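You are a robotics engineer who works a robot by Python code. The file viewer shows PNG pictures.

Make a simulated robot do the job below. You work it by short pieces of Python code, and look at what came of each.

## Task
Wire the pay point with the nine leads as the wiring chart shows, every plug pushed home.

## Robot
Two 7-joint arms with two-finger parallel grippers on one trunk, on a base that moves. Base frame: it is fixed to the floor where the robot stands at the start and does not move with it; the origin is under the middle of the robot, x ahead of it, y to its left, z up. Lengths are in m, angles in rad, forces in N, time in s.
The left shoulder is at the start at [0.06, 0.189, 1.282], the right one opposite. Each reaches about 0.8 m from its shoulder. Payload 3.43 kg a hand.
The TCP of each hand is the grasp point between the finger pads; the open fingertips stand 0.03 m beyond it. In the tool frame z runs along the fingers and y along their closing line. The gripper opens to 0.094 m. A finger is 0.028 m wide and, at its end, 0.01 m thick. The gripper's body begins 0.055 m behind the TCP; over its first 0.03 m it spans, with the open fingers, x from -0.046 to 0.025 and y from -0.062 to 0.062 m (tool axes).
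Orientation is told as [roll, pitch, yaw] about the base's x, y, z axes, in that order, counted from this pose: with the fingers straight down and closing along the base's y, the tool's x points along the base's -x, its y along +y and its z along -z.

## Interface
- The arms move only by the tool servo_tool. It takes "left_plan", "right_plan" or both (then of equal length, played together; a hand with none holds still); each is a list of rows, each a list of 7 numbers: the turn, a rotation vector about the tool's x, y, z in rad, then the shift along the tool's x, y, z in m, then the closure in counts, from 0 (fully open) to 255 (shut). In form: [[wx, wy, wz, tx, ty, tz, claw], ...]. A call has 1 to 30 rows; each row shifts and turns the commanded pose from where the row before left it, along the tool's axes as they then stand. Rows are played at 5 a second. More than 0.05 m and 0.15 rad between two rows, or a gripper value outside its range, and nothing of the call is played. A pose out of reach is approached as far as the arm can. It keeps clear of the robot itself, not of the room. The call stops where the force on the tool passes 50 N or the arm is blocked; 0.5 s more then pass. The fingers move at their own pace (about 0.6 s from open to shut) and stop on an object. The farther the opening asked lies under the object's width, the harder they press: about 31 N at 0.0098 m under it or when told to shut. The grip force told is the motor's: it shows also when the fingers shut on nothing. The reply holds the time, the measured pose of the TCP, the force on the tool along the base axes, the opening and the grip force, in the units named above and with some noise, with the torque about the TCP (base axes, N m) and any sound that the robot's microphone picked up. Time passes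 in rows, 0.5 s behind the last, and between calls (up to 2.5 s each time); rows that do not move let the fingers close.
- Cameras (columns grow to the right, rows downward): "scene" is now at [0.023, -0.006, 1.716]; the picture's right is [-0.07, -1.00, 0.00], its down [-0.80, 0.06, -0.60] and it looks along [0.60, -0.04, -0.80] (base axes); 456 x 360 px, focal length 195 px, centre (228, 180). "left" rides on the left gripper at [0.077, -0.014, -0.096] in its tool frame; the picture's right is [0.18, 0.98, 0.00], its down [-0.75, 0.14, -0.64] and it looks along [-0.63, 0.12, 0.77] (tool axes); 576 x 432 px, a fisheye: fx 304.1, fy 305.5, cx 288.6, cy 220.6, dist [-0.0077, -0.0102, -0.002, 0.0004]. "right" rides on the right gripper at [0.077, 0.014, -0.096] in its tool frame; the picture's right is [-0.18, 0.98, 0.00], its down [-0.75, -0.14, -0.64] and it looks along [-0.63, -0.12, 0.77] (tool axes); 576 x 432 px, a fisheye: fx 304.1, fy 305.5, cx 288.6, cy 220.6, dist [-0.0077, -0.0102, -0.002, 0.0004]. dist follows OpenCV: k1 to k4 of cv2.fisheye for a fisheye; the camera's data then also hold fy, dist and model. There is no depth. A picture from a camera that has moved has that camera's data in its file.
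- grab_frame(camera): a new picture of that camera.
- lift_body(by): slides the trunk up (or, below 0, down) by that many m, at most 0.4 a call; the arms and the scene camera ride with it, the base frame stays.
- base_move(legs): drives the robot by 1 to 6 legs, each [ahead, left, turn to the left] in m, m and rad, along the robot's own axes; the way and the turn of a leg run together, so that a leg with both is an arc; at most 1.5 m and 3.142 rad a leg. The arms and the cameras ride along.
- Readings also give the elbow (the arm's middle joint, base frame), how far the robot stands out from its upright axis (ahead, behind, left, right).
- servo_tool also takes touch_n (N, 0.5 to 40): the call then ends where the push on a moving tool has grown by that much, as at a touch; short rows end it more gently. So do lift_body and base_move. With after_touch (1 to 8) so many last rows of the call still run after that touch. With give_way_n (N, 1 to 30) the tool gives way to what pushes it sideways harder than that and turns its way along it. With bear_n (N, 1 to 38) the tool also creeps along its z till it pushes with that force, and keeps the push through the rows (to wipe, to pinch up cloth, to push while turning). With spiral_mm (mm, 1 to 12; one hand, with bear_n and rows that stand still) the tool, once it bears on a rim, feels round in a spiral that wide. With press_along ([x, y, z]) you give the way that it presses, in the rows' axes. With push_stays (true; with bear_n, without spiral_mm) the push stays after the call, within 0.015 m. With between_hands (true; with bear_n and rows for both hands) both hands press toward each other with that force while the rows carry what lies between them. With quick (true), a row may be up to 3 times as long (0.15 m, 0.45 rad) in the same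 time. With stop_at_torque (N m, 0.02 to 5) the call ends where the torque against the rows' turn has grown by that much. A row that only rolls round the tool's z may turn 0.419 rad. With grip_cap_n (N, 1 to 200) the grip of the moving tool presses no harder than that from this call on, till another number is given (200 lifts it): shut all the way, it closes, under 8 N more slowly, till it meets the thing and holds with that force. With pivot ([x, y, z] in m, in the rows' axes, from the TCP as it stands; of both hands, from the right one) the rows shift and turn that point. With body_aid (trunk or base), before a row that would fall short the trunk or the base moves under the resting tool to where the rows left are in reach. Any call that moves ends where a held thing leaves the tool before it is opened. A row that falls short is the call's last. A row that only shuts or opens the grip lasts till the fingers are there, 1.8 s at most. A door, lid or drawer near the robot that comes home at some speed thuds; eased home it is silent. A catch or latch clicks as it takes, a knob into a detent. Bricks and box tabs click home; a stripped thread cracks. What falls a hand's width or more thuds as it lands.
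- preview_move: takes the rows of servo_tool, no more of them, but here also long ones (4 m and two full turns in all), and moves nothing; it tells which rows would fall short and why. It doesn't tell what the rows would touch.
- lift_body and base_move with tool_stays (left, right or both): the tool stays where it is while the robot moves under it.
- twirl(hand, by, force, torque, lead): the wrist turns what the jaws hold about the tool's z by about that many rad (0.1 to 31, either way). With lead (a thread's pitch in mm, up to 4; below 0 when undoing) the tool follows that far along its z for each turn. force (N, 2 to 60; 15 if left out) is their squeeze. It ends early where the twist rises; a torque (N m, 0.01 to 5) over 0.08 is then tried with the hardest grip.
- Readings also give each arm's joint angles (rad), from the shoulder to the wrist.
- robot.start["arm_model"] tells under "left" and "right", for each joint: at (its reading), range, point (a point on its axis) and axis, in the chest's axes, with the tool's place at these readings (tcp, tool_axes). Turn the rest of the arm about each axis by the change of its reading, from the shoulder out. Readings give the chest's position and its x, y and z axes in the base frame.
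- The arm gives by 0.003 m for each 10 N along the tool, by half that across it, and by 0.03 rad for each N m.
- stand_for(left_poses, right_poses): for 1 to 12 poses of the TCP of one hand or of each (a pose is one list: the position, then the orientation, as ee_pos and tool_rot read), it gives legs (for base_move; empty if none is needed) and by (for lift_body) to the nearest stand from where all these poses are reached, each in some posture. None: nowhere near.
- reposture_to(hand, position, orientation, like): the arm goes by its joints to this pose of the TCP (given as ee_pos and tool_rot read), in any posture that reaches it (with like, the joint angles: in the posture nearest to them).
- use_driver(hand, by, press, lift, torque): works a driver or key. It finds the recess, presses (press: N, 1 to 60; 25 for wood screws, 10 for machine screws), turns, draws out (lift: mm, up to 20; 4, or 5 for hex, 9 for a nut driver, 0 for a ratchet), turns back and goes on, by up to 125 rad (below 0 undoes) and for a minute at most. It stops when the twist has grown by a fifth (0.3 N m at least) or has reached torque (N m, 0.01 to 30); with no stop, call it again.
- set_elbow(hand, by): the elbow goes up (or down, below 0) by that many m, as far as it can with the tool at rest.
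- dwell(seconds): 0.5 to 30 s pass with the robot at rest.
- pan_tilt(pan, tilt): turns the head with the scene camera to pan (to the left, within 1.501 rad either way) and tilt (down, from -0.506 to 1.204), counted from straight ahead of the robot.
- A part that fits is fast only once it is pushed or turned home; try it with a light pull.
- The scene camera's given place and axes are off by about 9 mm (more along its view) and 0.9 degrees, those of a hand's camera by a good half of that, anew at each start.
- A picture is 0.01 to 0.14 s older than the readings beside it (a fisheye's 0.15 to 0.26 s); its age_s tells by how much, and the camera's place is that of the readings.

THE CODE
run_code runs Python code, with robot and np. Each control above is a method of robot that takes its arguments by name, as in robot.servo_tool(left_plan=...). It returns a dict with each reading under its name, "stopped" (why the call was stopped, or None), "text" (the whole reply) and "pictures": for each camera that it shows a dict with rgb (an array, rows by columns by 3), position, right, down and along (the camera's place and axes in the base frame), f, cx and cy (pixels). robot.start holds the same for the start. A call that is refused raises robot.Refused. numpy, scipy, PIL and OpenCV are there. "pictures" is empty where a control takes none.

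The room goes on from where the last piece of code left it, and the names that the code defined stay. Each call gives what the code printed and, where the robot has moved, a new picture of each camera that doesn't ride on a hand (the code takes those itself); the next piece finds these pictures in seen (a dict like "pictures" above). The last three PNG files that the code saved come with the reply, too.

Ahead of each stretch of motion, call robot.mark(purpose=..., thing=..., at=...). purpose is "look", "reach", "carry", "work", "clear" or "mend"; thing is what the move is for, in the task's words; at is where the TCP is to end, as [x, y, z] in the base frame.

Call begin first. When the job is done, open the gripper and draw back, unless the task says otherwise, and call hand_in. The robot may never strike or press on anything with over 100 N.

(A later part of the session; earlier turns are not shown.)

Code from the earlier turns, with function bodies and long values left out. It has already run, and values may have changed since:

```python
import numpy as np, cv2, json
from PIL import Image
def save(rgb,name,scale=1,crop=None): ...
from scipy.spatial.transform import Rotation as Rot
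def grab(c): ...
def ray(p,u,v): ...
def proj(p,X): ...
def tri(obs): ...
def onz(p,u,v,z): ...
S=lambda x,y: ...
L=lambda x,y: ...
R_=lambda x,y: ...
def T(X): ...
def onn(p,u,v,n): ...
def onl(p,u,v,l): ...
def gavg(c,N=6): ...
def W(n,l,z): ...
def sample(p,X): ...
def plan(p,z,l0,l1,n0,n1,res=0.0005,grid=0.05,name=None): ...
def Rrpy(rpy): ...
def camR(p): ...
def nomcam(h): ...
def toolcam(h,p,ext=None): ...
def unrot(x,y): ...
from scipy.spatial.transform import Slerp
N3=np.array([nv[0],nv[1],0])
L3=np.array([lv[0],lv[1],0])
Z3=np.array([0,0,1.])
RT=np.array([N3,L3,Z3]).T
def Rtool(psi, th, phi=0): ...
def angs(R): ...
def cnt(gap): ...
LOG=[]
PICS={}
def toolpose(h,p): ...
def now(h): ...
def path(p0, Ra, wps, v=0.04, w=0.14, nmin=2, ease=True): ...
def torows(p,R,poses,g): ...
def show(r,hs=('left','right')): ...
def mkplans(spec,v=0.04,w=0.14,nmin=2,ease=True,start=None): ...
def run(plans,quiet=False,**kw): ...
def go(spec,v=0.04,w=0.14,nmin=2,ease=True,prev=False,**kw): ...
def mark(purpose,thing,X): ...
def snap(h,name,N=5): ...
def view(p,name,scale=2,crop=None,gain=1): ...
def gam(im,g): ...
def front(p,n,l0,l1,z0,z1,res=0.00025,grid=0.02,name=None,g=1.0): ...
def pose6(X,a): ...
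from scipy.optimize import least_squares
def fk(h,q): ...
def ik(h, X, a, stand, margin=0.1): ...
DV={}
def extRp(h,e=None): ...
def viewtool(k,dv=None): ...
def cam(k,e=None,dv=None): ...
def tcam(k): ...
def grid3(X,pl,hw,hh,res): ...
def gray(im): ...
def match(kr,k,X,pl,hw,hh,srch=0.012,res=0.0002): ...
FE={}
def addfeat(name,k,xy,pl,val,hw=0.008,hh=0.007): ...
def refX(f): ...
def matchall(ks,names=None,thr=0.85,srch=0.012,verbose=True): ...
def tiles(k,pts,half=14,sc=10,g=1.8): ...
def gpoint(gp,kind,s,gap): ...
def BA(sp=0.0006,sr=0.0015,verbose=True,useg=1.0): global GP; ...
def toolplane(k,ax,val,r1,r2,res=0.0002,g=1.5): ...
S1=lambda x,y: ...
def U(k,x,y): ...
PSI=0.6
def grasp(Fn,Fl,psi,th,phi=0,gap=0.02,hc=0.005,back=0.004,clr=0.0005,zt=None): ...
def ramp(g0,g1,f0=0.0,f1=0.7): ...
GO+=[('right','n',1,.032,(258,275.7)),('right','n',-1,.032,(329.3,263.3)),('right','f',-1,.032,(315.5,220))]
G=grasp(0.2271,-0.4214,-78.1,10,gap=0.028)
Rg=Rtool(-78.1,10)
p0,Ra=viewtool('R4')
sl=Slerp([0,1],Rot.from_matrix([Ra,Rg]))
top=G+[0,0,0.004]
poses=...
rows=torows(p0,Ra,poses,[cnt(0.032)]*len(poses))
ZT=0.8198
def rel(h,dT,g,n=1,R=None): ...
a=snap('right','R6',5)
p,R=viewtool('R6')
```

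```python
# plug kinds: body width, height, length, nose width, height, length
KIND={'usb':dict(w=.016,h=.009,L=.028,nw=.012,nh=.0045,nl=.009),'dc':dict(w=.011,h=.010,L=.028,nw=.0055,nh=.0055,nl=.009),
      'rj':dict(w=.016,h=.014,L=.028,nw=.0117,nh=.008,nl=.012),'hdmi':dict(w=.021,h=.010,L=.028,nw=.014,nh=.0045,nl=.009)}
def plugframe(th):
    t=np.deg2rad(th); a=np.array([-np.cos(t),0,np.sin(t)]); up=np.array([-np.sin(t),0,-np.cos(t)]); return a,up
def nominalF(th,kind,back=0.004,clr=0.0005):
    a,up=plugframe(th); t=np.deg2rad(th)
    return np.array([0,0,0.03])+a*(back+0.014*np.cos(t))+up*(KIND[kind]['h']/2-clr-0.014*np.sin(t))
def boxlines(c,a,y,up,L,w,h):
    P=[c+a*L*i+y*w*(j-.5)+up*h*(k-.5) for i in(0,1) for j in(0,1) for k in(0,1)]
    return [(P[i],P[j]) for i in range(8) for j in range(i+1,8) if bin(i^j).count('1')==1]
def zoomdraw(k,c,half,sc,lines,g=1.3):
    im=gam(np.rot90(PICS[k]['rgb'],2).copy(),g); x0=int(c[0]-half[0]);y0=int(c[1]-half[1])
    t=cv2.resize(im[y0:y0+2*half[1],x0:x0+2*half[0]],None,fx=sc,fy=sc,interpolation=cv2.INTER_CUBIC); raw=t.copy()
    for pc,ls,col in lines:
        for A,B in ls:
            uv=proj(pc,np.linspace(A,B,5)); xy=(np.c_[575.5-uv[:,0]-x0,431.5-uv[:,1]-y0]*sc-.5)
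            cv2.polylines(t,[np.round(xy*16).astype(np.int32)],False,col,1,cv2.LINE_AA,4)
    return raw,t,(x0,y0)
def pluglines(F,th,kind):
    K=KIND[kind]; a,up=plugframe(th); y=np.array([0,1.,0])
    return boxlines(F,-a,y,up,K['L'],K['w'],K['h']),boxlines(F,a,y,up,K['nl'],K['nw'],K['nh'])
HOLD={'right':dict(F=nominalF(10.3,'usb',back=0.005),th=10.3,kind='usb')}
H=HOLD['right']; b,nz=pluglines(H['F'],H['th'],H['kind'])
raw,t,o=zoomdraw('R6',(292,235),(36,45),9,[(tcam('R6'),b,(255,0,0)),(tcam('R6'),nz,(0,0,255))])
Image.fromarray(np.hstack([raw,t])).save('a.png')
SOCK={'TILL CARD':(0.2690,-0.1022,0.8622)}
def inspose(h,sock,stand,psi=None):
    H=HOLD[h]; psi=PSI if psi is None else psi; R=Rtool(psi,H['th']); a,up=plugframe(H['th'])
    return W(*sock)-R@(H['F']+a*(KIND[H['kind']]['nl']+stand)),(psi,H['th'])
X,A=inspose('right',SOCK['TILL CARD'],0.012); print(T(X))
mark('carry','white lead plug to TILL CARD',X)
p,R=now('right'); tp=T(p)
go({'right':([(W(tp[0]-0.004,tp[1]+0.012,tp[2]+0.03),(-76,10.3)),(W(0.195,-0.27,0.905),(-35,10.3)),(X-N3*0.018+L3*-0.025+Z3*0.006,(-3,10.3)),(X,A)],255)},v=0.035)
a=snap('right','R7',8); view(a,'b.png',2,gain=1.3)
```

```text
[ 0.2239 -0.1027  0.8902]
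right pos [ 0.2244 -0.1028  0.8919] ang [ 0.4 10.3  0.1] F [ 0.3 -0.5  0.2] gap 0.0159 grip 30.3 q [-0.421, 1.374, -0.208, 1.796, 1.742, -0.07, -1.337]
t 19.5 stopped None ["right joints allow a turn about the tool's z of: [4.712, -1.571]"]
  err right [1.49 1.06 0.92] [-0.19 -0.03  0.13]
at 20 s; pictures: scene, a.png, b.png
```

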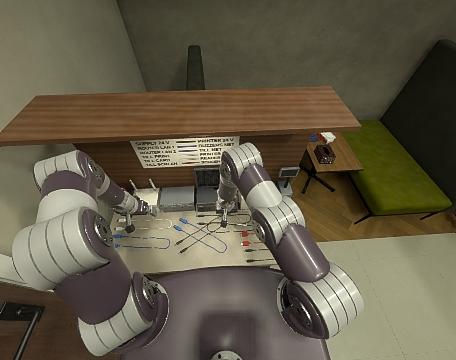

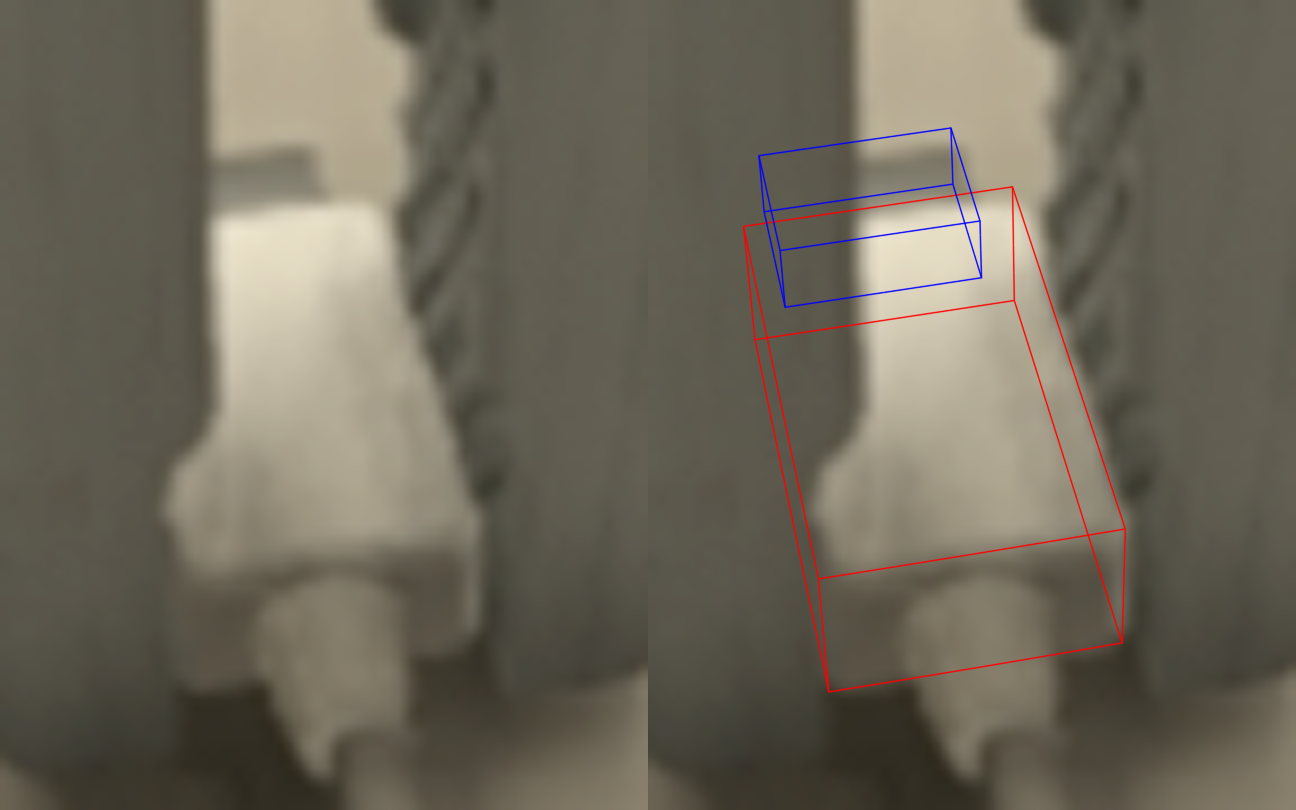

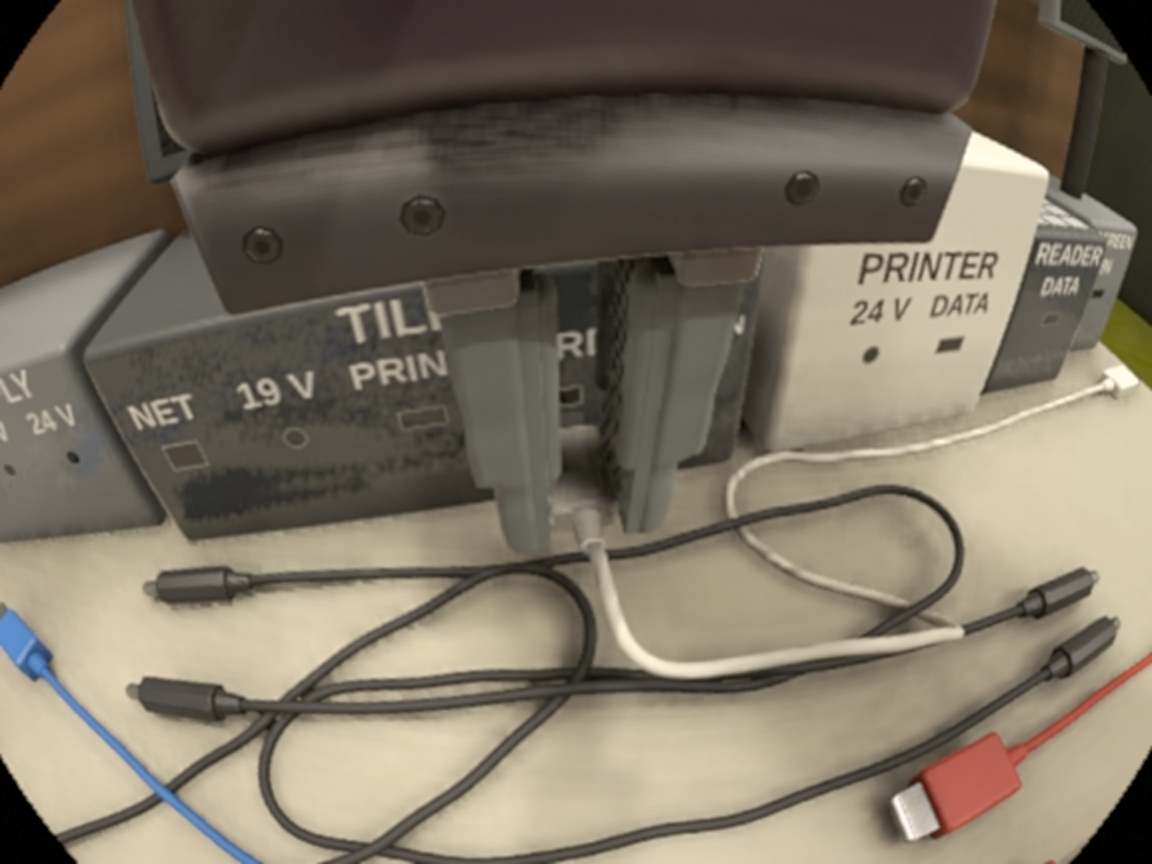

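```python
addfeat('reader','R7',(1062,285),'f',.284,.016,.014)
addfeat('tnet2','R7',(172,432),'f',.268,.014,.016)
addfeat('t19b','R7',(282,412),'f',.268,.014,.016)
addfeat('tprs','R7',(405,392),'f',.2685,.010,.016)
matchall(['R7'],['PRI','NTER','p24','pdata','t19','tnet','s24'],thr=0.8,srch=0.006)
matchall(['R1','R2','R3','R4','L3'],['reader','tnet2','t19b','tprs'],thr=0.8,srch=0.008)
matchall(['R5','R6'],['w2a','redloop','k4loop','sin','reader'],thr=0.85,srch=0.006)
BA(sp=0.0008)
```

```text
s24 ['R7:0.95']
tnet ['R7:0.98']
t19 ['R7:0.95']
PRI ['R7:0.96']
NTER ['R7:0.95']
p24 ['R7:0.95']
pdata ['R7:0.98']
reader ['R4:0.96']
tnet2 ['R1:0.93', 'R2:0.98', 'R3:0.96', 'L3:0.91']
t19b ['R1:0.84', 'R3:0.91']
tprs ['R3:0.94']
sin []
redloop ['R5:0.94', 'R6:0.94']
w2a ['R6:0.93']
k4loop ['R5:0.98', 'R6:0.98']
reader ['R5:0.94', 'R6:0.94']
cost 47.88017963520611 rms 0.12873306798096523 bad []
left [-0.05 -0.01 -0.32] [-5.2  2.4  9.9] sd [0.07 0.11 0.09] [0.4 0.2 1. ]
right [0.01 0.22 0.23] [ 3.5  2.4 -0.1] sd [0.07 0.09 0.08] [0.5 0.2 1. ]
GP [ 0.0246  0.0216 -0.0643  0.0247  0.0394 -0.0644  0.0011  0.0135  0.03   -0.0001] gres [-0.2  0.2  0.1  0.   0.1 -0.  -0.1 -0.1 -0.1  0.1  0.1 -0.   0.1  0.1 -0.2 -0.1  0.1  0.2  0.  -0.6 -0.1 -0.   0.2  0.5  0.  -0.1  0.3 -0.2 -0.   1.  -0.1
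  0.4 -0.2 -0.4  0.2 -0.7 -0.1 -0.2]
L0 [-0.04 -0.04 -0.  ] [-0.   0.   0.4]
L1 [0.04 0.03 0.06] [-0.2  0.9 -0.5]
L2 [-0.01 -0.01 -0.04] [-0.4 -0.4  0.6]
L3 [ 0.02 -0.   -0.02] [ 0.1 -1.  -0.6]
R0 [ 0.01 -0.01 -0.  ] [-0.5 -1.   0.5]
R1 [-0.07 -0.02  0.04] [ 1.1  1.  -0.5]
R2 [-0.04  0.03 -0.02] [-0.5  0.9  0.8]
R3 [ 0.06 -0.   -0.06] [ 1.6 -1.  -1. ]
R4 [0.   0.11 0.13] [-1.1  1.1  1.4]
R5 [ 0.02 -0.07 -0.07] [ 0.1 -0.2 -0.5]
R6 [-0.01 -0.09 -0.07] [ 0.2 -1.1 -0.9]
R7 [ 0.02 -0.01  0.03] [-0.4  0.8  0.3]
ROU [0.2738 0.3089 0.8962] [1.5 0.6 1.5] 2
TER [0.2745 0.2707 0.897 ] [1.2 0.7 1.4] 4
r12 [0.2733 0.3314 0.873 ] [1.3 0.6 1.5] 3
rl1 [0.2739 0.2914 0.8726] [1.2 0.6 1.4] 4
rl2 [0.2747 0.2514 0.8726] [1.5 0.8 1.7] 2
bnet [0.2819 0.3917 0.8733] [1.6 0.7 1.6] 3
s19 [0.2821 0.1076 0.8678] [1.3 1.7 1.8] 3
s24 [0.2759 0.0739 0.8735] [0.8 0.7 1.2] 4
tnet [0.267  0.0183 0.8752] [1.5 0.8 1.4] 5
tcard [ 0.2692 -0.1031  0.8782] [1.  0.6 1.3] 4
tprint [ 0.268  -0.0624  0.8801] [4.1 1.5 3.2] 2
t19 [ 0.2674 -0.0216  0.8801] [1.3 0.6 1.3] 3
tTILL [ 0.2675 -0.0628  0.8963] [3.9 1.4 2.8] 2
tscr [ 0.269  -0.1422  0.8735] [1.1 0.6 1.3] 3
PRI [ 0.2713 -0.2154  0.8953] [0.7 0.7 1.2] 3
NTER [ 0.2718 -0.2505  0.8941] [0.7 0.8 1.2] 3
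p24 [ 0.2712 -0.2123  0.8718] [0.7 0.7 1.2] 3
pdata [ 0.2718 -0.2525  0.871 ] [0.7 0.8 1.2] 3
sin [ 0.3025 -0.4122  0.872 ] [0.5 0.7 1.1] 4
w1loop [0.2085 0.1721 0.8221] [1.  1.  1.8] 2
k2w2 [ 0.2094 -0.2184  0.8249] [0.7 0.6 1.3] 3
w2loop [ 0.2494 -0.1742  0.8239] [1.2 0.7 1.7] 2
b1loop [0.1123 0.1755 0.8216] [0.8 0.8 1.4] 3
kx [ 0.1511 -0.061   0.8221] [0.9 0.6 1.4] 4
redloop [ 0.1194 -0.4237  0.8201] [0.4 0.5 1.1] 7
w2a [ 0.2674 -0.4187  0.8288] [0.4 0.6 1.1] 6
k4loop [ 0.0403 -0.44    0.8202] [0.5 0.5 1.1] 5
reader [ 0.2833 -0.3354  0.8788] [0.6 0.8 1.2] 4
tnet2 [0.2666 0.0178 0.8729] [0.9 0.6 1.2] 5
t19b [ 0.2673 -0.0213  0.8728] [1.3 0.6 1.3] 3
tprs [ 0.2681 -0.0587  0.8725] [1.1 0.6 1.3] 2
at 20 s; pictures: none, as the robot has not moved
```

```python
PSI=0.9
AX=np.cos(np.deg2rad(PSI))*N3+np.sin(np.deg2rad(PSI))*L3; AY=np.cross(Z3,AX)
def facegrid(S,hw,hh,res):
    a=np.arange(-hw,hw+res/2,res); b=np.arange(-hh,hh+res/2,res)
    return S-a[None,:,None]*AY-b[:,None,None]*Z3
def aim(h,k,S):
    H=HOLD[h]; p,R=viewtool(k); a,up=plugframe(H['th']); tip=p+R@(H['F']+a*KIND[H['kind']]['nl']); aw=R@a
    d=(S-tip)@AX; hit=tip+AX*d
    return d,(hit-S)@AY,(hit-S)@Z3,np.rad2deg(np.arctan2(aw@AY,aw@AX)),np.rad2deg(np.arcsin(aw[2])),angs(R)[2]
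HOLE={'usb':(.013,.0055),'hdmi':(.015,.0055),'rj':(.0127,.009),'dc':(.0065,.0065)}
def sockview(k,S,kind,hw=0.02,hh=0.012,res=0.00006,g=1.5):
    im=gam(sample(cam(k),facegrid(S,hw,hh,res)),g).astype(np.float32); lo,hi=np.percentile(im,[0.5,99.5]); im=np.clip((im-lo)/(hi-lo)*255,0,255).astype(np.uint8).copy()
    cx,cy=int(round(hw/res)),int(round(hh/res)); w,hgt=HOLE[kind]; a=int(round(w/2/res));b=int(round(hgt/2/res))
    for sx in(-1,1):
        cv2.line(im,(cx+sx*a,cy-b-45),(cx+sx*a,cy-b-18),(255,0,0),1);cv2.line(im,(cx+sx*a,cy+b+45),(cx+sx*a,cy+b+18),(255,0,0),1)
        cv2.line(im,(cx-a-45,cy+sx*b),(cx-a-18,cy+sx*b),(255,0,0),1);cv2.line(im,(cx+a+45,cy+sx*b),(cx+a+18,cy+sx*b),(255,0,0),1)
    cv2.drawMarker(im,(cx,cy),(255,0,0),cv2.MARKER_CROSS,8,1); cv2.putText(im,k,(3,14),0,0.5,(255,255,0),1)
    return im
SOCK={'TILL CARD':(0.2687,-0.1026,0.8622),'TILL PRINT':(0.2681,-0.0618,0.8622),'TILL 19':(0.2674,-0.021,0.8622),'TILL NET':(0.2667,0.0195,0.8622),'TILL SCREEN':(0.2692,-0.1425,0.8622)}
S_=lambda n:W(*SOCK[n])
Image.fromarray(np.vstack([np.hstack([sockview('R7',S_('TILL CARD'),'usb'),sockview('R2',S_('TILL CARD'),'usb')]),np.hstack([sockview('R7',S_('TILL PRINT'),'usb'),sockview('R3',S_('TILL CARD'),'usb')]),np.hstack([sockview('R7',S_('TILL 19'),'dc'),sockview('R7',S_('TILL NET'),'rj')])])).save('a.png')
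H=HOLD['right']; b,nz=pluglines(H['F'],H['th'],H['kind'])
raw,t,o=zoomdraw('R7',(292,230),(36,45),9,[(tcam('R7'),b,(255,0,0)),(tcam('R7'),nz,(0,0,255))],g=1.6)
Image.fromarray(np.hstack([raw,t])).save('b.png')
print(aim('right','R7',S_('TILL CARD')))
```

```text
(np.float64(0.01056842088757322), np.float64(0.0022543028346739824), np.float64(0.001202723206196299), np.float64(-0.46471700863387755), np.float64(-0.029454422854498216), np.float64(0.14687625647207153))
at 20 s; pictures: a.png, b.png
```

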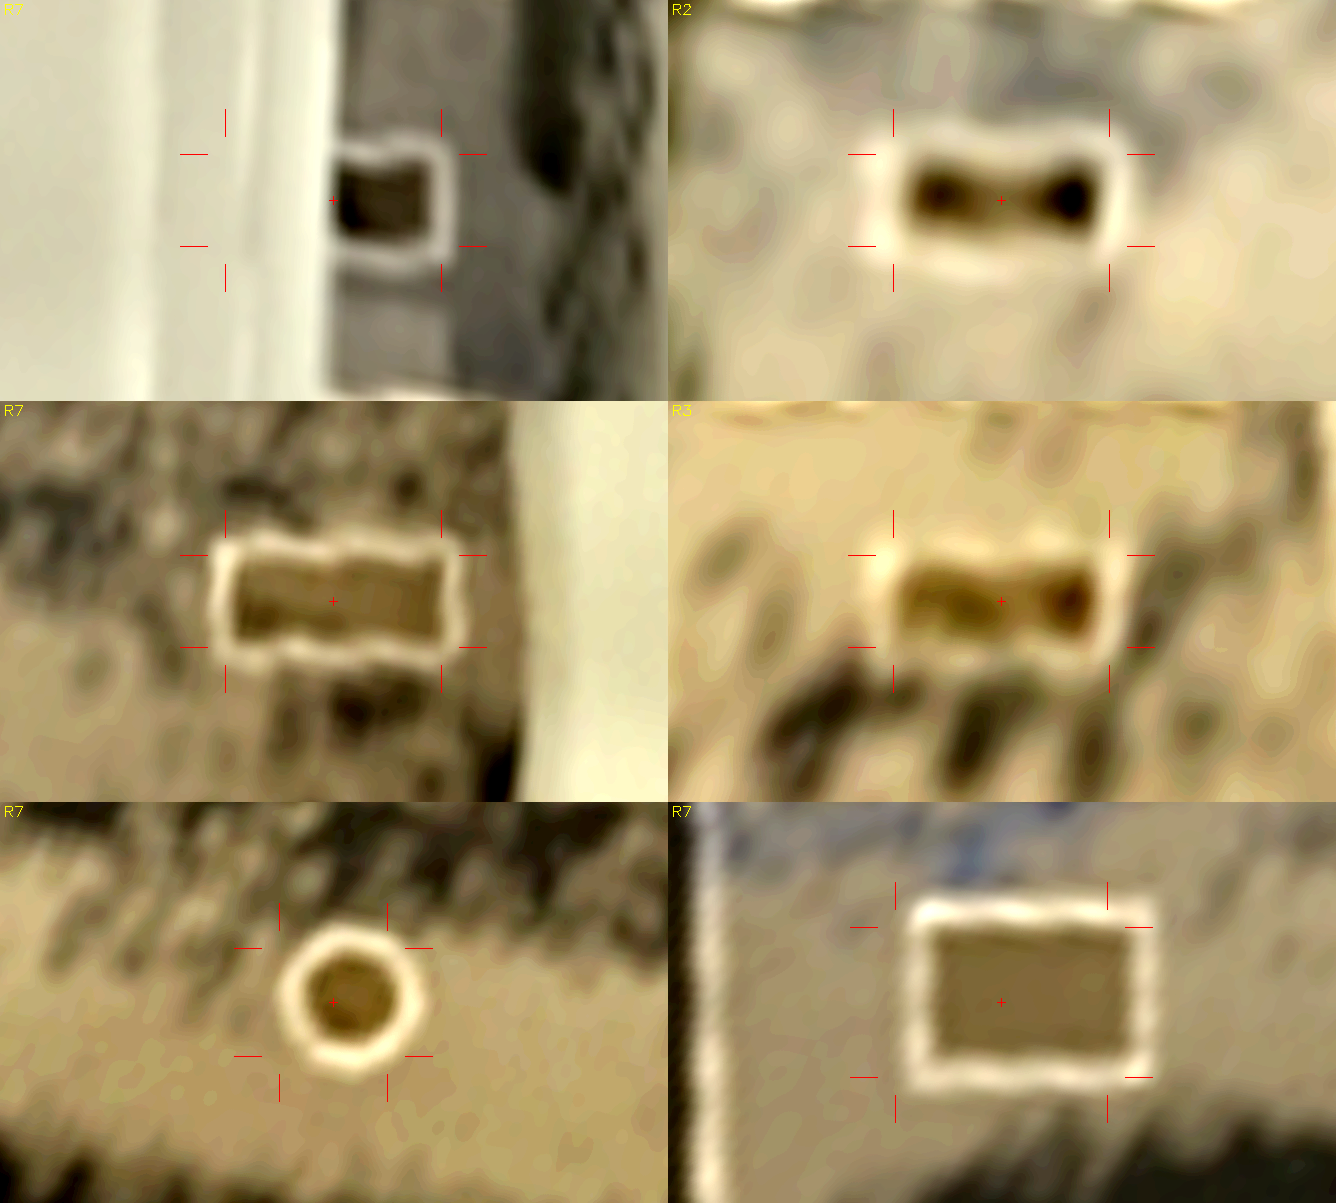

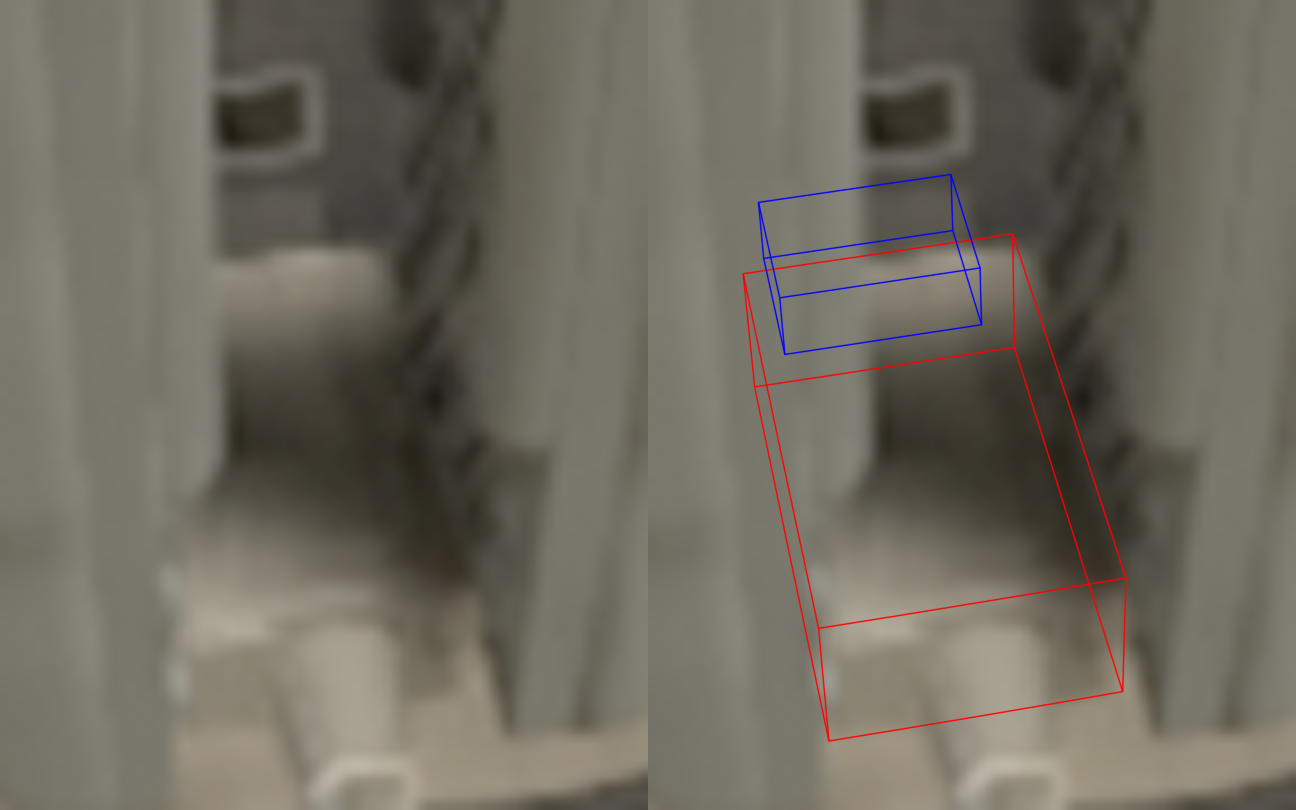

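```python
SOCK={'TILL CARD':(0.2687,-0.1025,0.8621),'TILL PRINT':(0.2681,-0.0623,0.8621),'TILL 19':(0.2674,-0.0222,0.8622),'TILL NET':(0.2667,0.0178,0.8623),'TILL SCREEN':(0.2692,-0.1425,0.8621)}
HOLD['right']['F']=nominalF(10.3,'usb',back=0.004,clr=0.0007)+np.array([0,-0.0004,0])
def enter_rows(h,k,S,depths,first=0.004):
    H=HOLD[h]; p,R=viewtool(k); Rg=Rtool(PSI,H['th']); a,up=plugframe(H['th'])
    X0=S-Rg@(H['F']+a*KIND[H['kind']]['nl'])
    poses=[(X0-AX*first,Rg)]+[(X0+AX*d,Rg) for d in depths]
    return torows(p,R,poses,[255]*len(poses)),X0
rows,X0=enter_rows('right','R7',S_('TILL CARD'),[-0.0035,-0.002,-0.0005,0.001,0.0025,0.004],first=0.006)
mark('work','white lead plug into TILL CARD',X0+AX*0.008)
r=run({'right_plan':rows},touch_n=5)
a=snap('right','R8',5)
matchall(['R8'],['PRI','NTER','p24','pdata','t19b','tnet2','tprs','s24','reader'],thr=0.8,srch=0.005,verbose=False)
def locate(k,sp=0.001,sr=0.0015):
    ob=[(f['X'],f['obs'][k]) for f in FE.values() if k in f['obs'] and len(f['obs'])>=3]
    if not ob: print('no features'); return
    Xs=np.array([o[0] for o in ob]);Us=np.array([o[1] for o in ob])
    s=least_squares(lambda d:np.r_[((proj(cam(k,None,d),Xs)-Us)/0.25).ravel(),d/np.array([sr]*3+[sp]*3)],np.zeros(6),x_scale=0.001,loss='soft_l1',f_scale=2)
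    DV[k]=s.x; sd=np.sqrt(np.diag(np.linalg.inv(s.jac.T@s.jac)))
    print(k,'n',len(ob),'rms',round(float(np.sqrt((s.fun[:-6]**2).mean())*0.25),2),'d',(RT.T@s.x[3:]*1000).round(1),np.rad2deg(s.x[:3]).round(2),'sd',(sd[3:]*1000).round(2))
def paim(h,k,n):
    x=aim(h,k,S_(n)); print('standoff %.1f left %.2f up %.2f mm; yaw %.2f pitch %.2f roll %.2f'%(x[0]*1e3,x[1]*1e3,x[2]*1e3,*x[3:])); return x
locate('R8'); paim('right','R8','TILL CARD')
def holdview(h,k,name,g=1.6):
    H=HOLD[h]; b,nz=pluglines(H['F'],H['th'],H['kind']); uv=proj(tcam(k),H['F'])
    raw,t,o=zoomdraw(k,(575.5-uv[0],431.5-uv[1]+14),(36,45),9,[(tcam(k),b,(255,0,0)),(tcam(k),nz,(0,0,255))],g=g)
    im=np.hstack([raw,t])
    if name: Image.fromarray(im).save(name)
    return im
holdview('right','R8','b.png');
```

```text
right pos [ 0.2382 -0.1048  0.888 ] ang [ 0.9 10.1  0.2] F [-3.7  1.7  1.6] gap 0.0159 grip 30.7 q [-0.401, 1.398, -0.216, 1.74, 2.281, -0.084, -1.908]
t 21.4 stopped None ["right joints allow a turn about the tool's z of: [5.061, -1.047]"]
R8 n 8 rms 0.05 d [0.6 0.4 0.3] [-0.04  0.01  0.09] sd [0.13 0.11 0.11]
standoff -0.9 left -0.96 up -1.22 mm; yaw 0.07 pitch -0.30 roll 0.10
at 21 s; pictures: scene, b.png
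```

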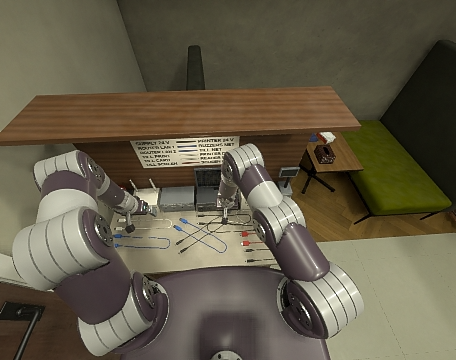

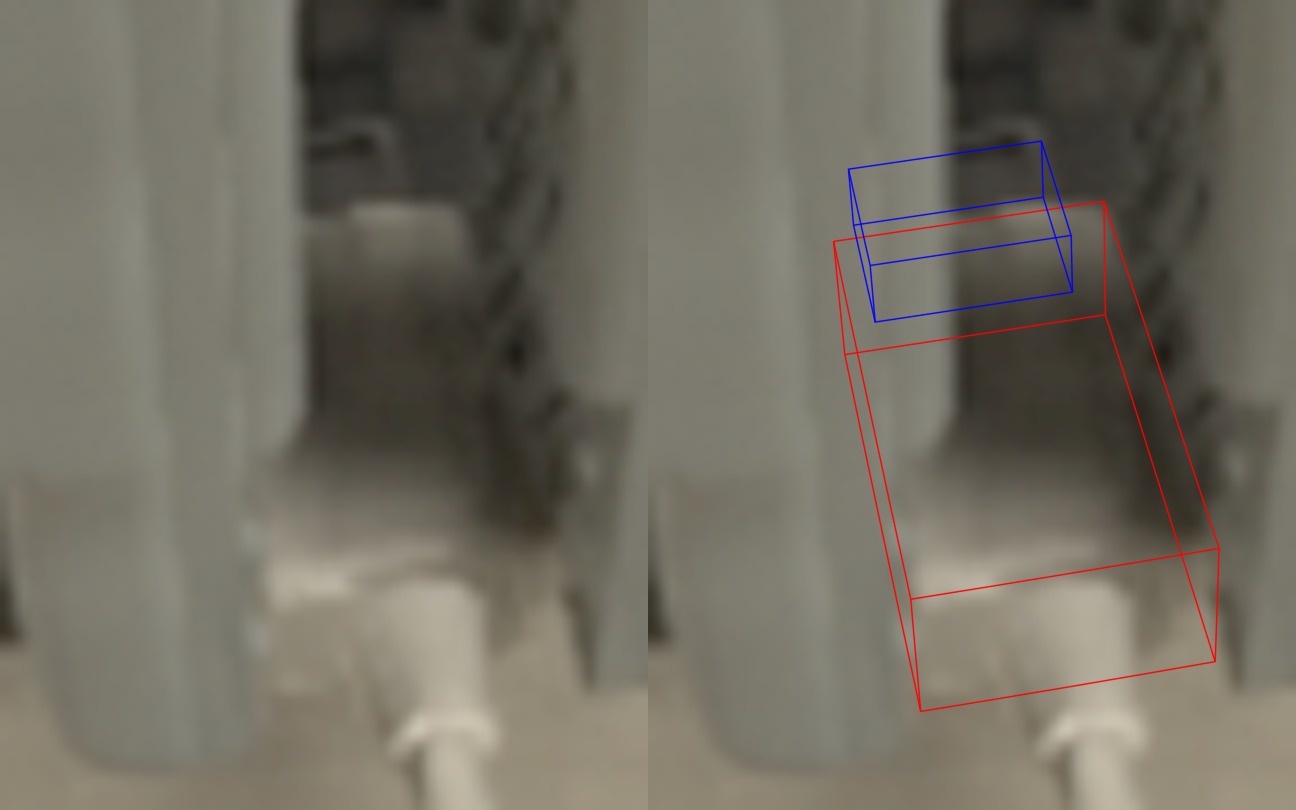

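```python
def relA(h,d,g=255,R=None):
    R=now(h)[1] if R is None else R
    v=R.T@(AX*d[0]+AY*d[1]+Z3*d[2]); return [0,0,0,float(v[0]),float(v[1]),float(v[2]),float(g)]
R=viewtool('R8')[1]
rows=[relA('right',(0,0.0008,0.001),R=R)]+[relA('right',(0.0015,0,0),R=R)]*10
r=run({'right_plan':rows},touch_n=12)
FN=['PRI','NTER','p24','pdata','t19b','tnet2','tprs','s24','reader']
a=snap('right','R9',5); matchall(['R9'],FN,thr=0.8,srch=0.005,verbose=False)
locate('R9'); paim('right','R9','TILL CARD'); holdview('right','R9','b.png');
```

```text
right pos [ 0.2465 -0.1034  0.8895] ang [1.2 9.7 0.1] F [-2.8  0.1 -0.6] gap 0.0159 grip 31.1 q [-0.394, 1.405, -0.215, 1.696, 2.592, -0.113, -2.229]
t 24.4 stopped stopped in row 11 (right hand): the force on the tool changed by as much as was asked; the commanded pose now lies on the row's line, as far along as the tool got ["right joints allow a turn about the tool's z of: [5.236, -0.873]", 'heard: snap', "stopped in row 11 (right hand): the force on the tool changed by as much as was asked; the commanded pose now lies on the row's line, as far along as the tool got"]
R9 n 8 rms 0.05 d [-0.   0.9  0.6] [0.   0.   0.06] sd [0.12 0.1  0.1 ]
standoff -9.3 left -0.25 up -1.16 mm; yaw 0.35 pitch -0.76 roll 0.03
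at 24 s; pictures: scene, b.png
```

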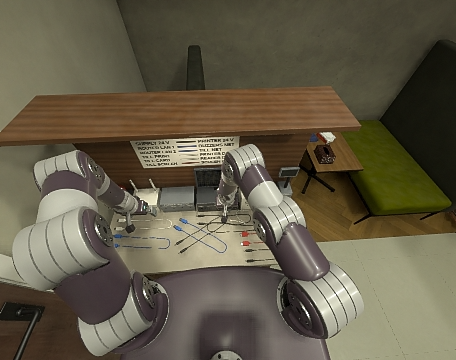

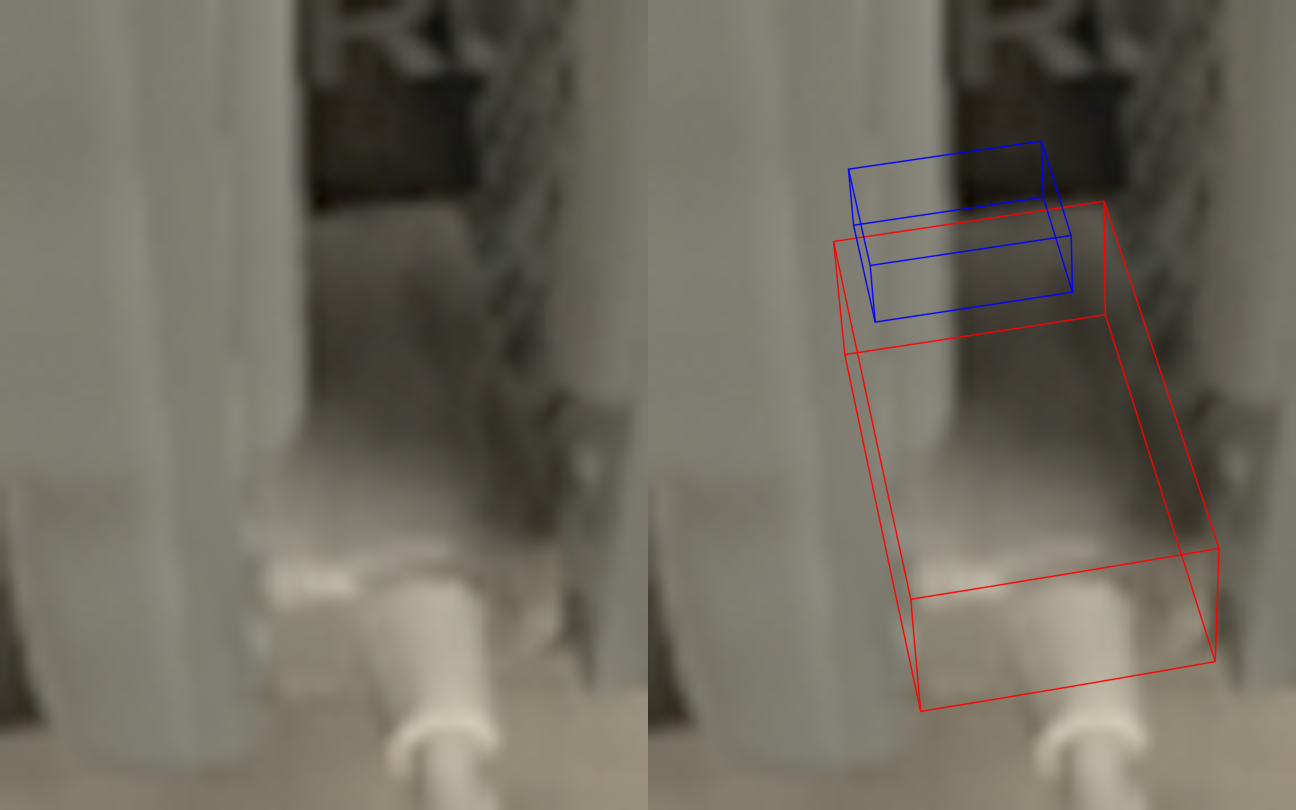

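```python
R=viewtool('R9')[1]
r=run({'right_plan':[relA('right',(-0.0022,0,0),R=R)]*2+[relA('right',(0,0,0),R=R)]*3})
a=snap('right','R10',5); matchall(['R10'],FN,thr=0.8,srch=0.005,verbose=False)
locate('R10'); paim('right','R10','TILL CARD'); print(r['text'])
view(a,'a.png',2,gain=1.3)
```

```text
right pos [ 0.2462 -0.1033  0.8893] ang [ 0.8 10.2  0.2] F [ 3.7  2.9 -5.1] gap 0.0159 grip 31.1 q [-0.398, 1.398, -0.209, 1.71, 2.433, -0.096, -2.063]
t 25.6 stopped None ["right joints allow a turn about the tool's z of: [5.411, -0.873]"]
R10 n 8 rms 0.04 d [-0.   0.3  0.2] [ 0.02 -0.   -0.03] sd [0.12 0.1  0.1 ]
standoff -9.2 left -0.28 up -1.03 mm; yaw 0.05 pitch -0.14 roll 0.18
clock: 25.6
left_ee_pos: [0.8009, 0.2231, 0.967]
left_tool_rot: [-0.007, -0.258, -0.365]
left_ft_force: [0.3, 0.2, 0.4]
left_mean force: [0.06, -0.33, -0.17]
left_moment: [0.01, 0.03, 0.0]
left_finger_gap: 0.094
left_grasp_force: 0.0
left_joint angles: [0.447, 0.51, 0.949, 1.365, 0.951, 0.141, -1.374]
left_elbow: [0.633, 0.2337, 1.4141]
right_ee_pos: [0.7093, -0.1375, 0.8893]
right_tool_rot: [0.004, -0.178, -0.354]
right_ft_force: [4.5, 1.4, -5.1]
right_mean force: [3.8, 1.64, -4.89]
right_moment: [0.1, 0.06, 0.05]
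right_finger_gap: 0.0159
right_grasp_force: 31.1
right_joint angles: [-0.398, 1.398, -0.209, 1.71, 2.433, -0.096, -2.063]
right_elbow: [0.5723, -0.1257, 1.3442]
right joints allow a turn about the tool's z of: [5.411, -0.873]
trunk travel left (down, up): [-0.864, 0.126]
robot x, y, heading: [0.2696, 0.0613, -0.371]
stands out: [0.518, 0.255, 0.406, 0.273]
chest position: [0.2721, 0.0615, 1.2912]
chest axes: [[0.9319, -0.3627, -0.003], [0.3627, 0.9319, -0.0015], [0.0034, 0.0003, 1.0]]
head pan, tilt: [-0.073, 0.93]
at 26 s; pictures: scene, a.png
```

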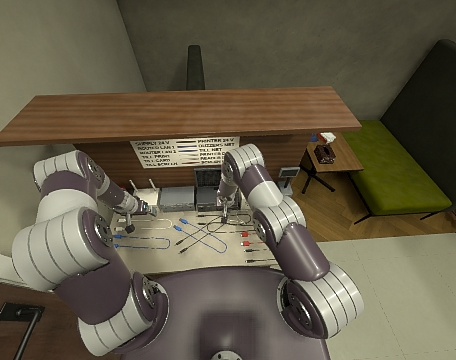

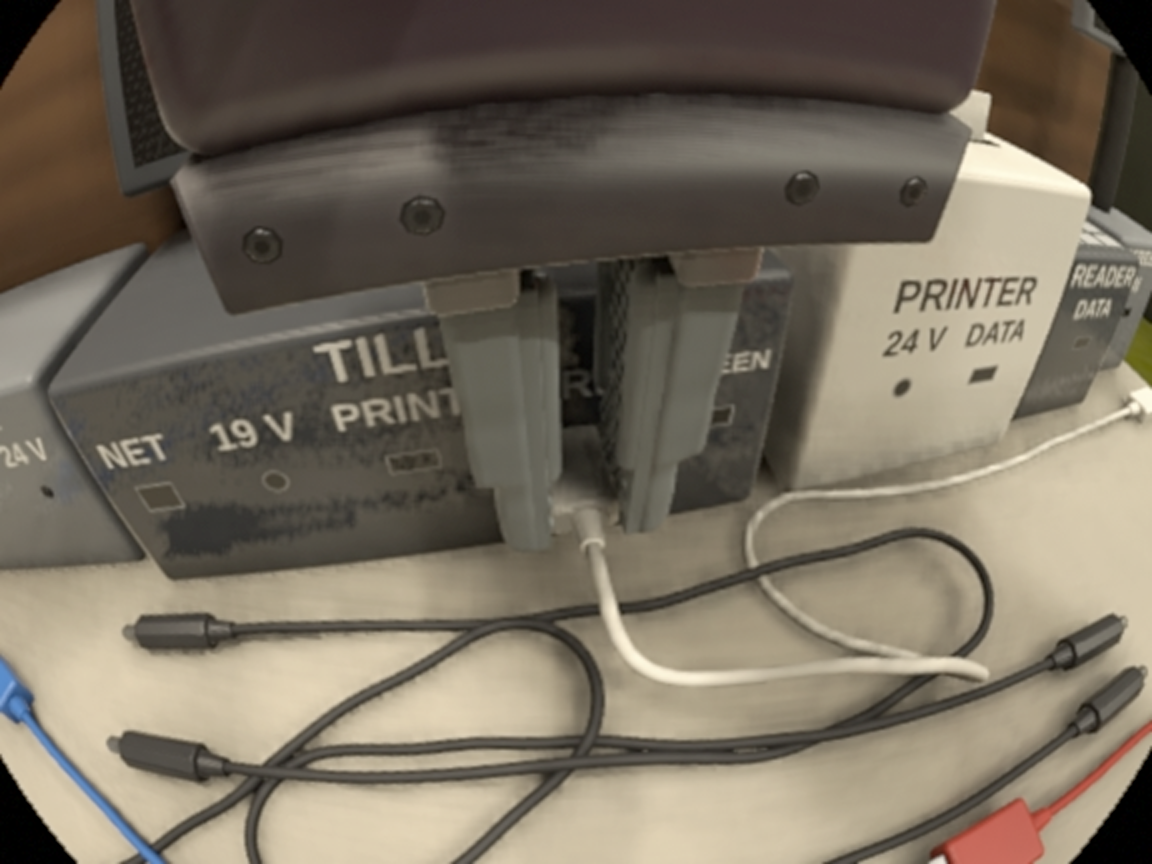

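```python
def release_and_go(h,gap0,wps,gap1,purpose='reach',thing='lead plug',v=0.035,extra=None,up=0.028):
    p,R=now(h); A=angs(R)
    mark('clear',thing if purpose=='clear' else 'plug just seated',p-R[:,2]*up)
    first=[(p-R[:,2]*up-N3*0.004,(A[0],A[1],A[2]))]
    spec={h:(first+wps,lambda n:[cnt(gap0)]*min(3,n)+[cnt(gap1)]*max(0,n-3))}
    if extra: spec.update(extra)
    pl=mkplans(spec,v)
    pv=robot.preview_move(**pl)['text']
    if 'every row is in reach' not in pv: print('PREVIEW',pv); return None
    run({h+'_plan':[[0,0,0,0,0,0,cnt(gap0)]]},quiet=True)
    print('opened: gap',LOG[-1][h+'_finger_gap'],'F',LOG[-1][h+'_ft_force'],LOG[-1]['stopped'])
    pl=mkplans(spec,v)
    mark(purpose,thing,wps[-1][0])
    r=run(pl)
    for hh in spec:
        p,R=now(hh); e=spec[hh][0][-1]
        print('  err',hh,(RT.T@(p-e[0])*1000).round(2),(angs(R)-np.array(list(e[1])+[0]*(3-len(e[1])))).round(2))
    return r
G=grasp(0.2683,-0.4325,-88.5,5,7,gap=0.024,hc=0.0045); print(T(G))
Rg=Rtool(-88.5,5,7)
release_and_go('right',0.025,[(W(0.215,-0.25,0.935),(-40,8,2)),(W(0.245,-0.395,0.915),(-84,5,7)),(G-Rg[:,2]*0.035,(-88.5,5,7))],0.026,thing='white lead, second plug')
a=snap('right','R11',6); view(a,'a.png',2,gain=1.2)
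matchall(['R11'],['redloop','k4loop','sin','reader'],thr=0.85,srch=0.006); locate('R11')
plan(cam('R11'),0.829,-0.37,-0.47,0.23,0.31,res=0.0001,grid=0.01,name='b.png');
```

```text
[ 0.2642 -0.412   0.8536]
opened: gap 0.0249 F [0.3, -0.4, -0.1] None
right pos [ 0.2614 -0.4103  0.8876] ang [-88.1   5.2   7.1] F [-0.3 -0.3  0.3] gap 0.0259 grip 0.1 q [0.3, 1.424, -0.208, 1.63, 2.855, -0.15, -1.621]
t 30.9 stopped None ["right joints allow a turn about the tool's z of: [4.538, -1.396]"]
  err right [-0.05 -2.81 -0.82] [0.29 0.05 0.26]
sin []
redloop ['R11:0.93']
k4loop ['R11:0.99']
reader []
R11 n 2 rms 0.01 d [ 0.5 -0.4 -0.3] [-0.01 -0.01  0.01] sd [0.67 0.31 0.61]
at 31 s; pictures: scene, a.png, b.png
```

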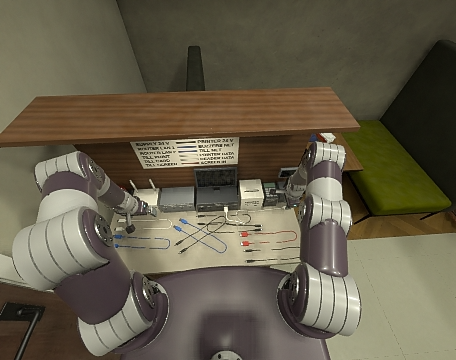

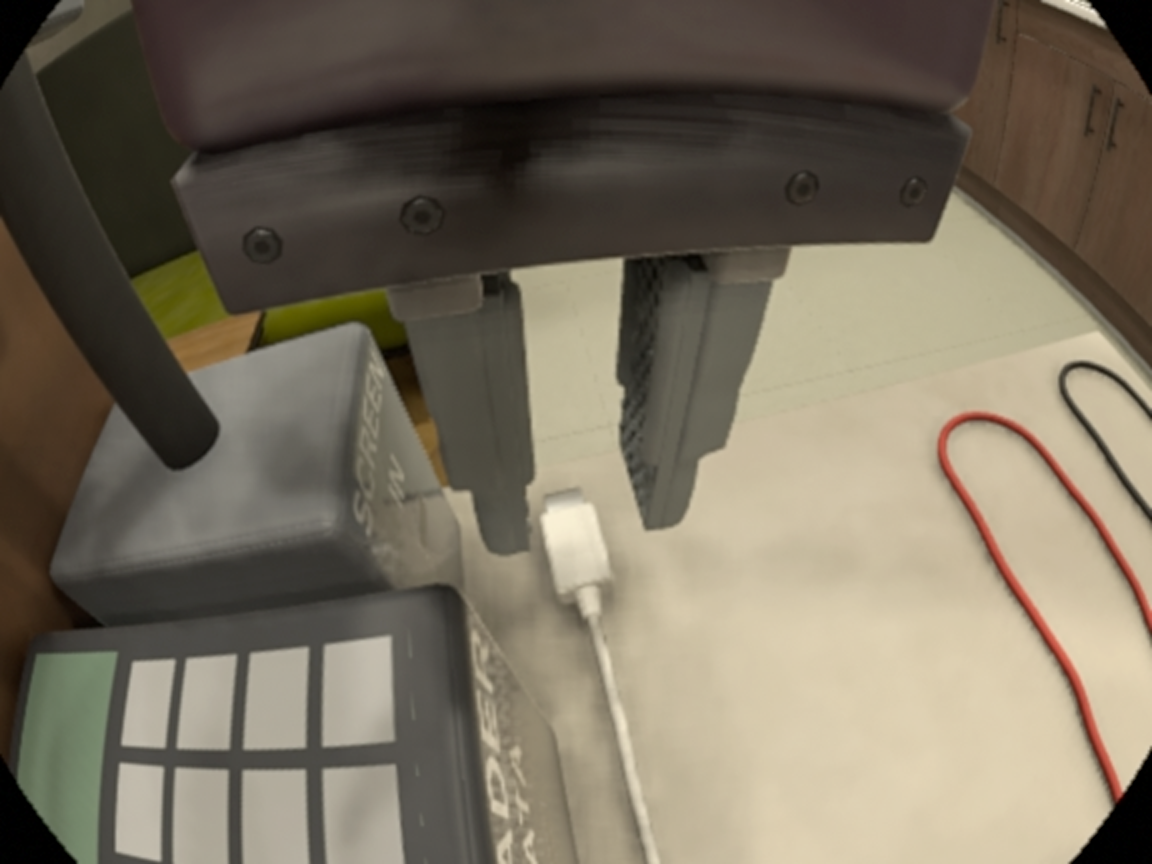

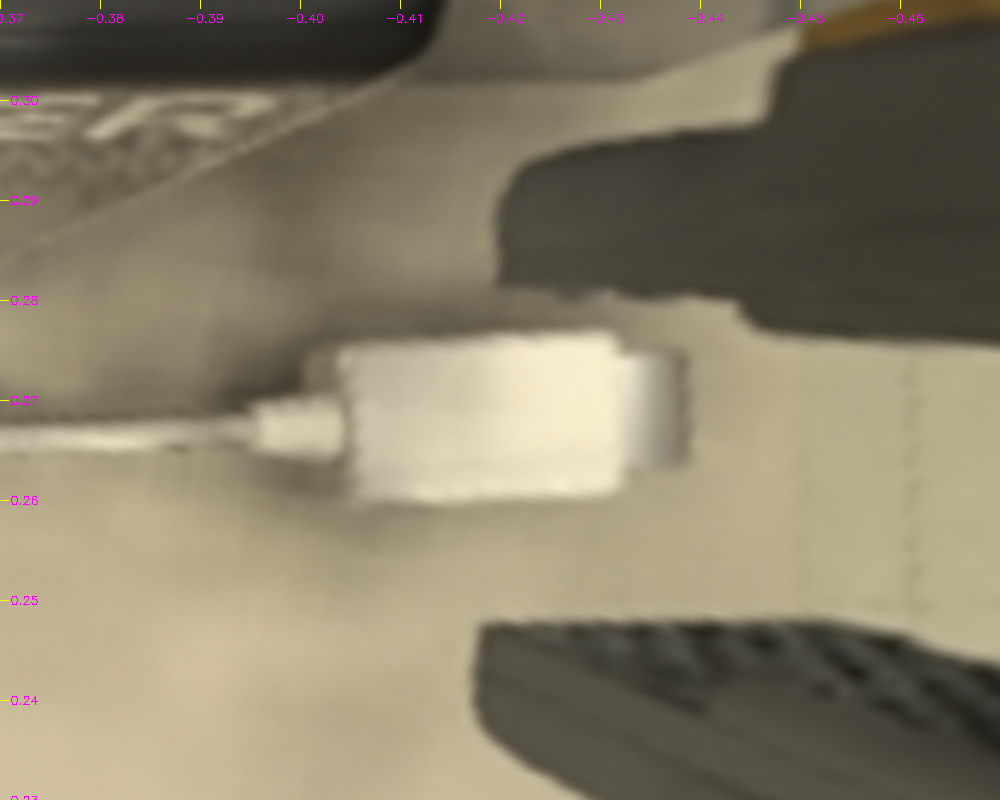

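```python
def descend(h,k,Fn,Fl,psi,th,phi,kind,gap,back=0.004,clr=0.0004,thing='plug'):
    K=KIND[kind]
    G=grasp(Fn,Fl,psi,th,phi,gap=K['w']+0.002,hc=K['h']/2,back=back,clr=clr); Rg=Rtool(psi,th,phi)
    p0,Ra=viewtool(k); sl=Slerp([0,1],Rot.from_matrix([Ra,Rg])); d=(G-p0)@Rg[:,2]
    poses=[(G-Rg[:,2]*d*0.62,sl(0.8).as_matrix()),(G-Rg[:,2]*d*0.28,Rg),(G-Rg[:,2]*d*0.07,Rg),(G,Rg),(G,Rg),(G,Rg)]
    rows=torows(p0,Ra,poses,[cnt(gap)]*5+[255])
    pv=robot.preview_move(**{h+'_plan':rows})['text']
    if 'every row is in reach' not in pv: print('PREVIEW',pv); return None
    mark('reach',thing,G)
    r=run({h+'_plan':rows})
    R=Rg; up=np.cross(np.cos(np.deg2rad(psi))*N3+np.sin(np.deg2rad(psi))*L3,R[:,1])
    F=R.T@(W(Fn,Fl,ZT+K['h']/2)-G); F[1]=0
    HOLD[h]=dict(F=F,th=th,kind=kind); print('target',T(G),'F',F)
    return r
descend('right','R11',0.2689,-0.4319,-87.7,5,4,'usb',0.026,thing='white lead, second plug')
a=snap('right','R12',5); holdview('right','R12','b.png',g=1.2); print(T(viewtool('R12')[0]))
view(a,'a.png',2,gain=1.2)
```

```text
PREVIEW right hand would fall short: row 1 (row 1: joint 5 at its end (1 is at the shoulder); short by 0.011 m and 0.035 rad; another posture of the arm reaches the last pose; with body_aid the robot looks for a place from which the rows are in reach)
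[ 0.2598 -0.4119  0.8874]
at 31 s; pictures: scene, b.png, a.png
```

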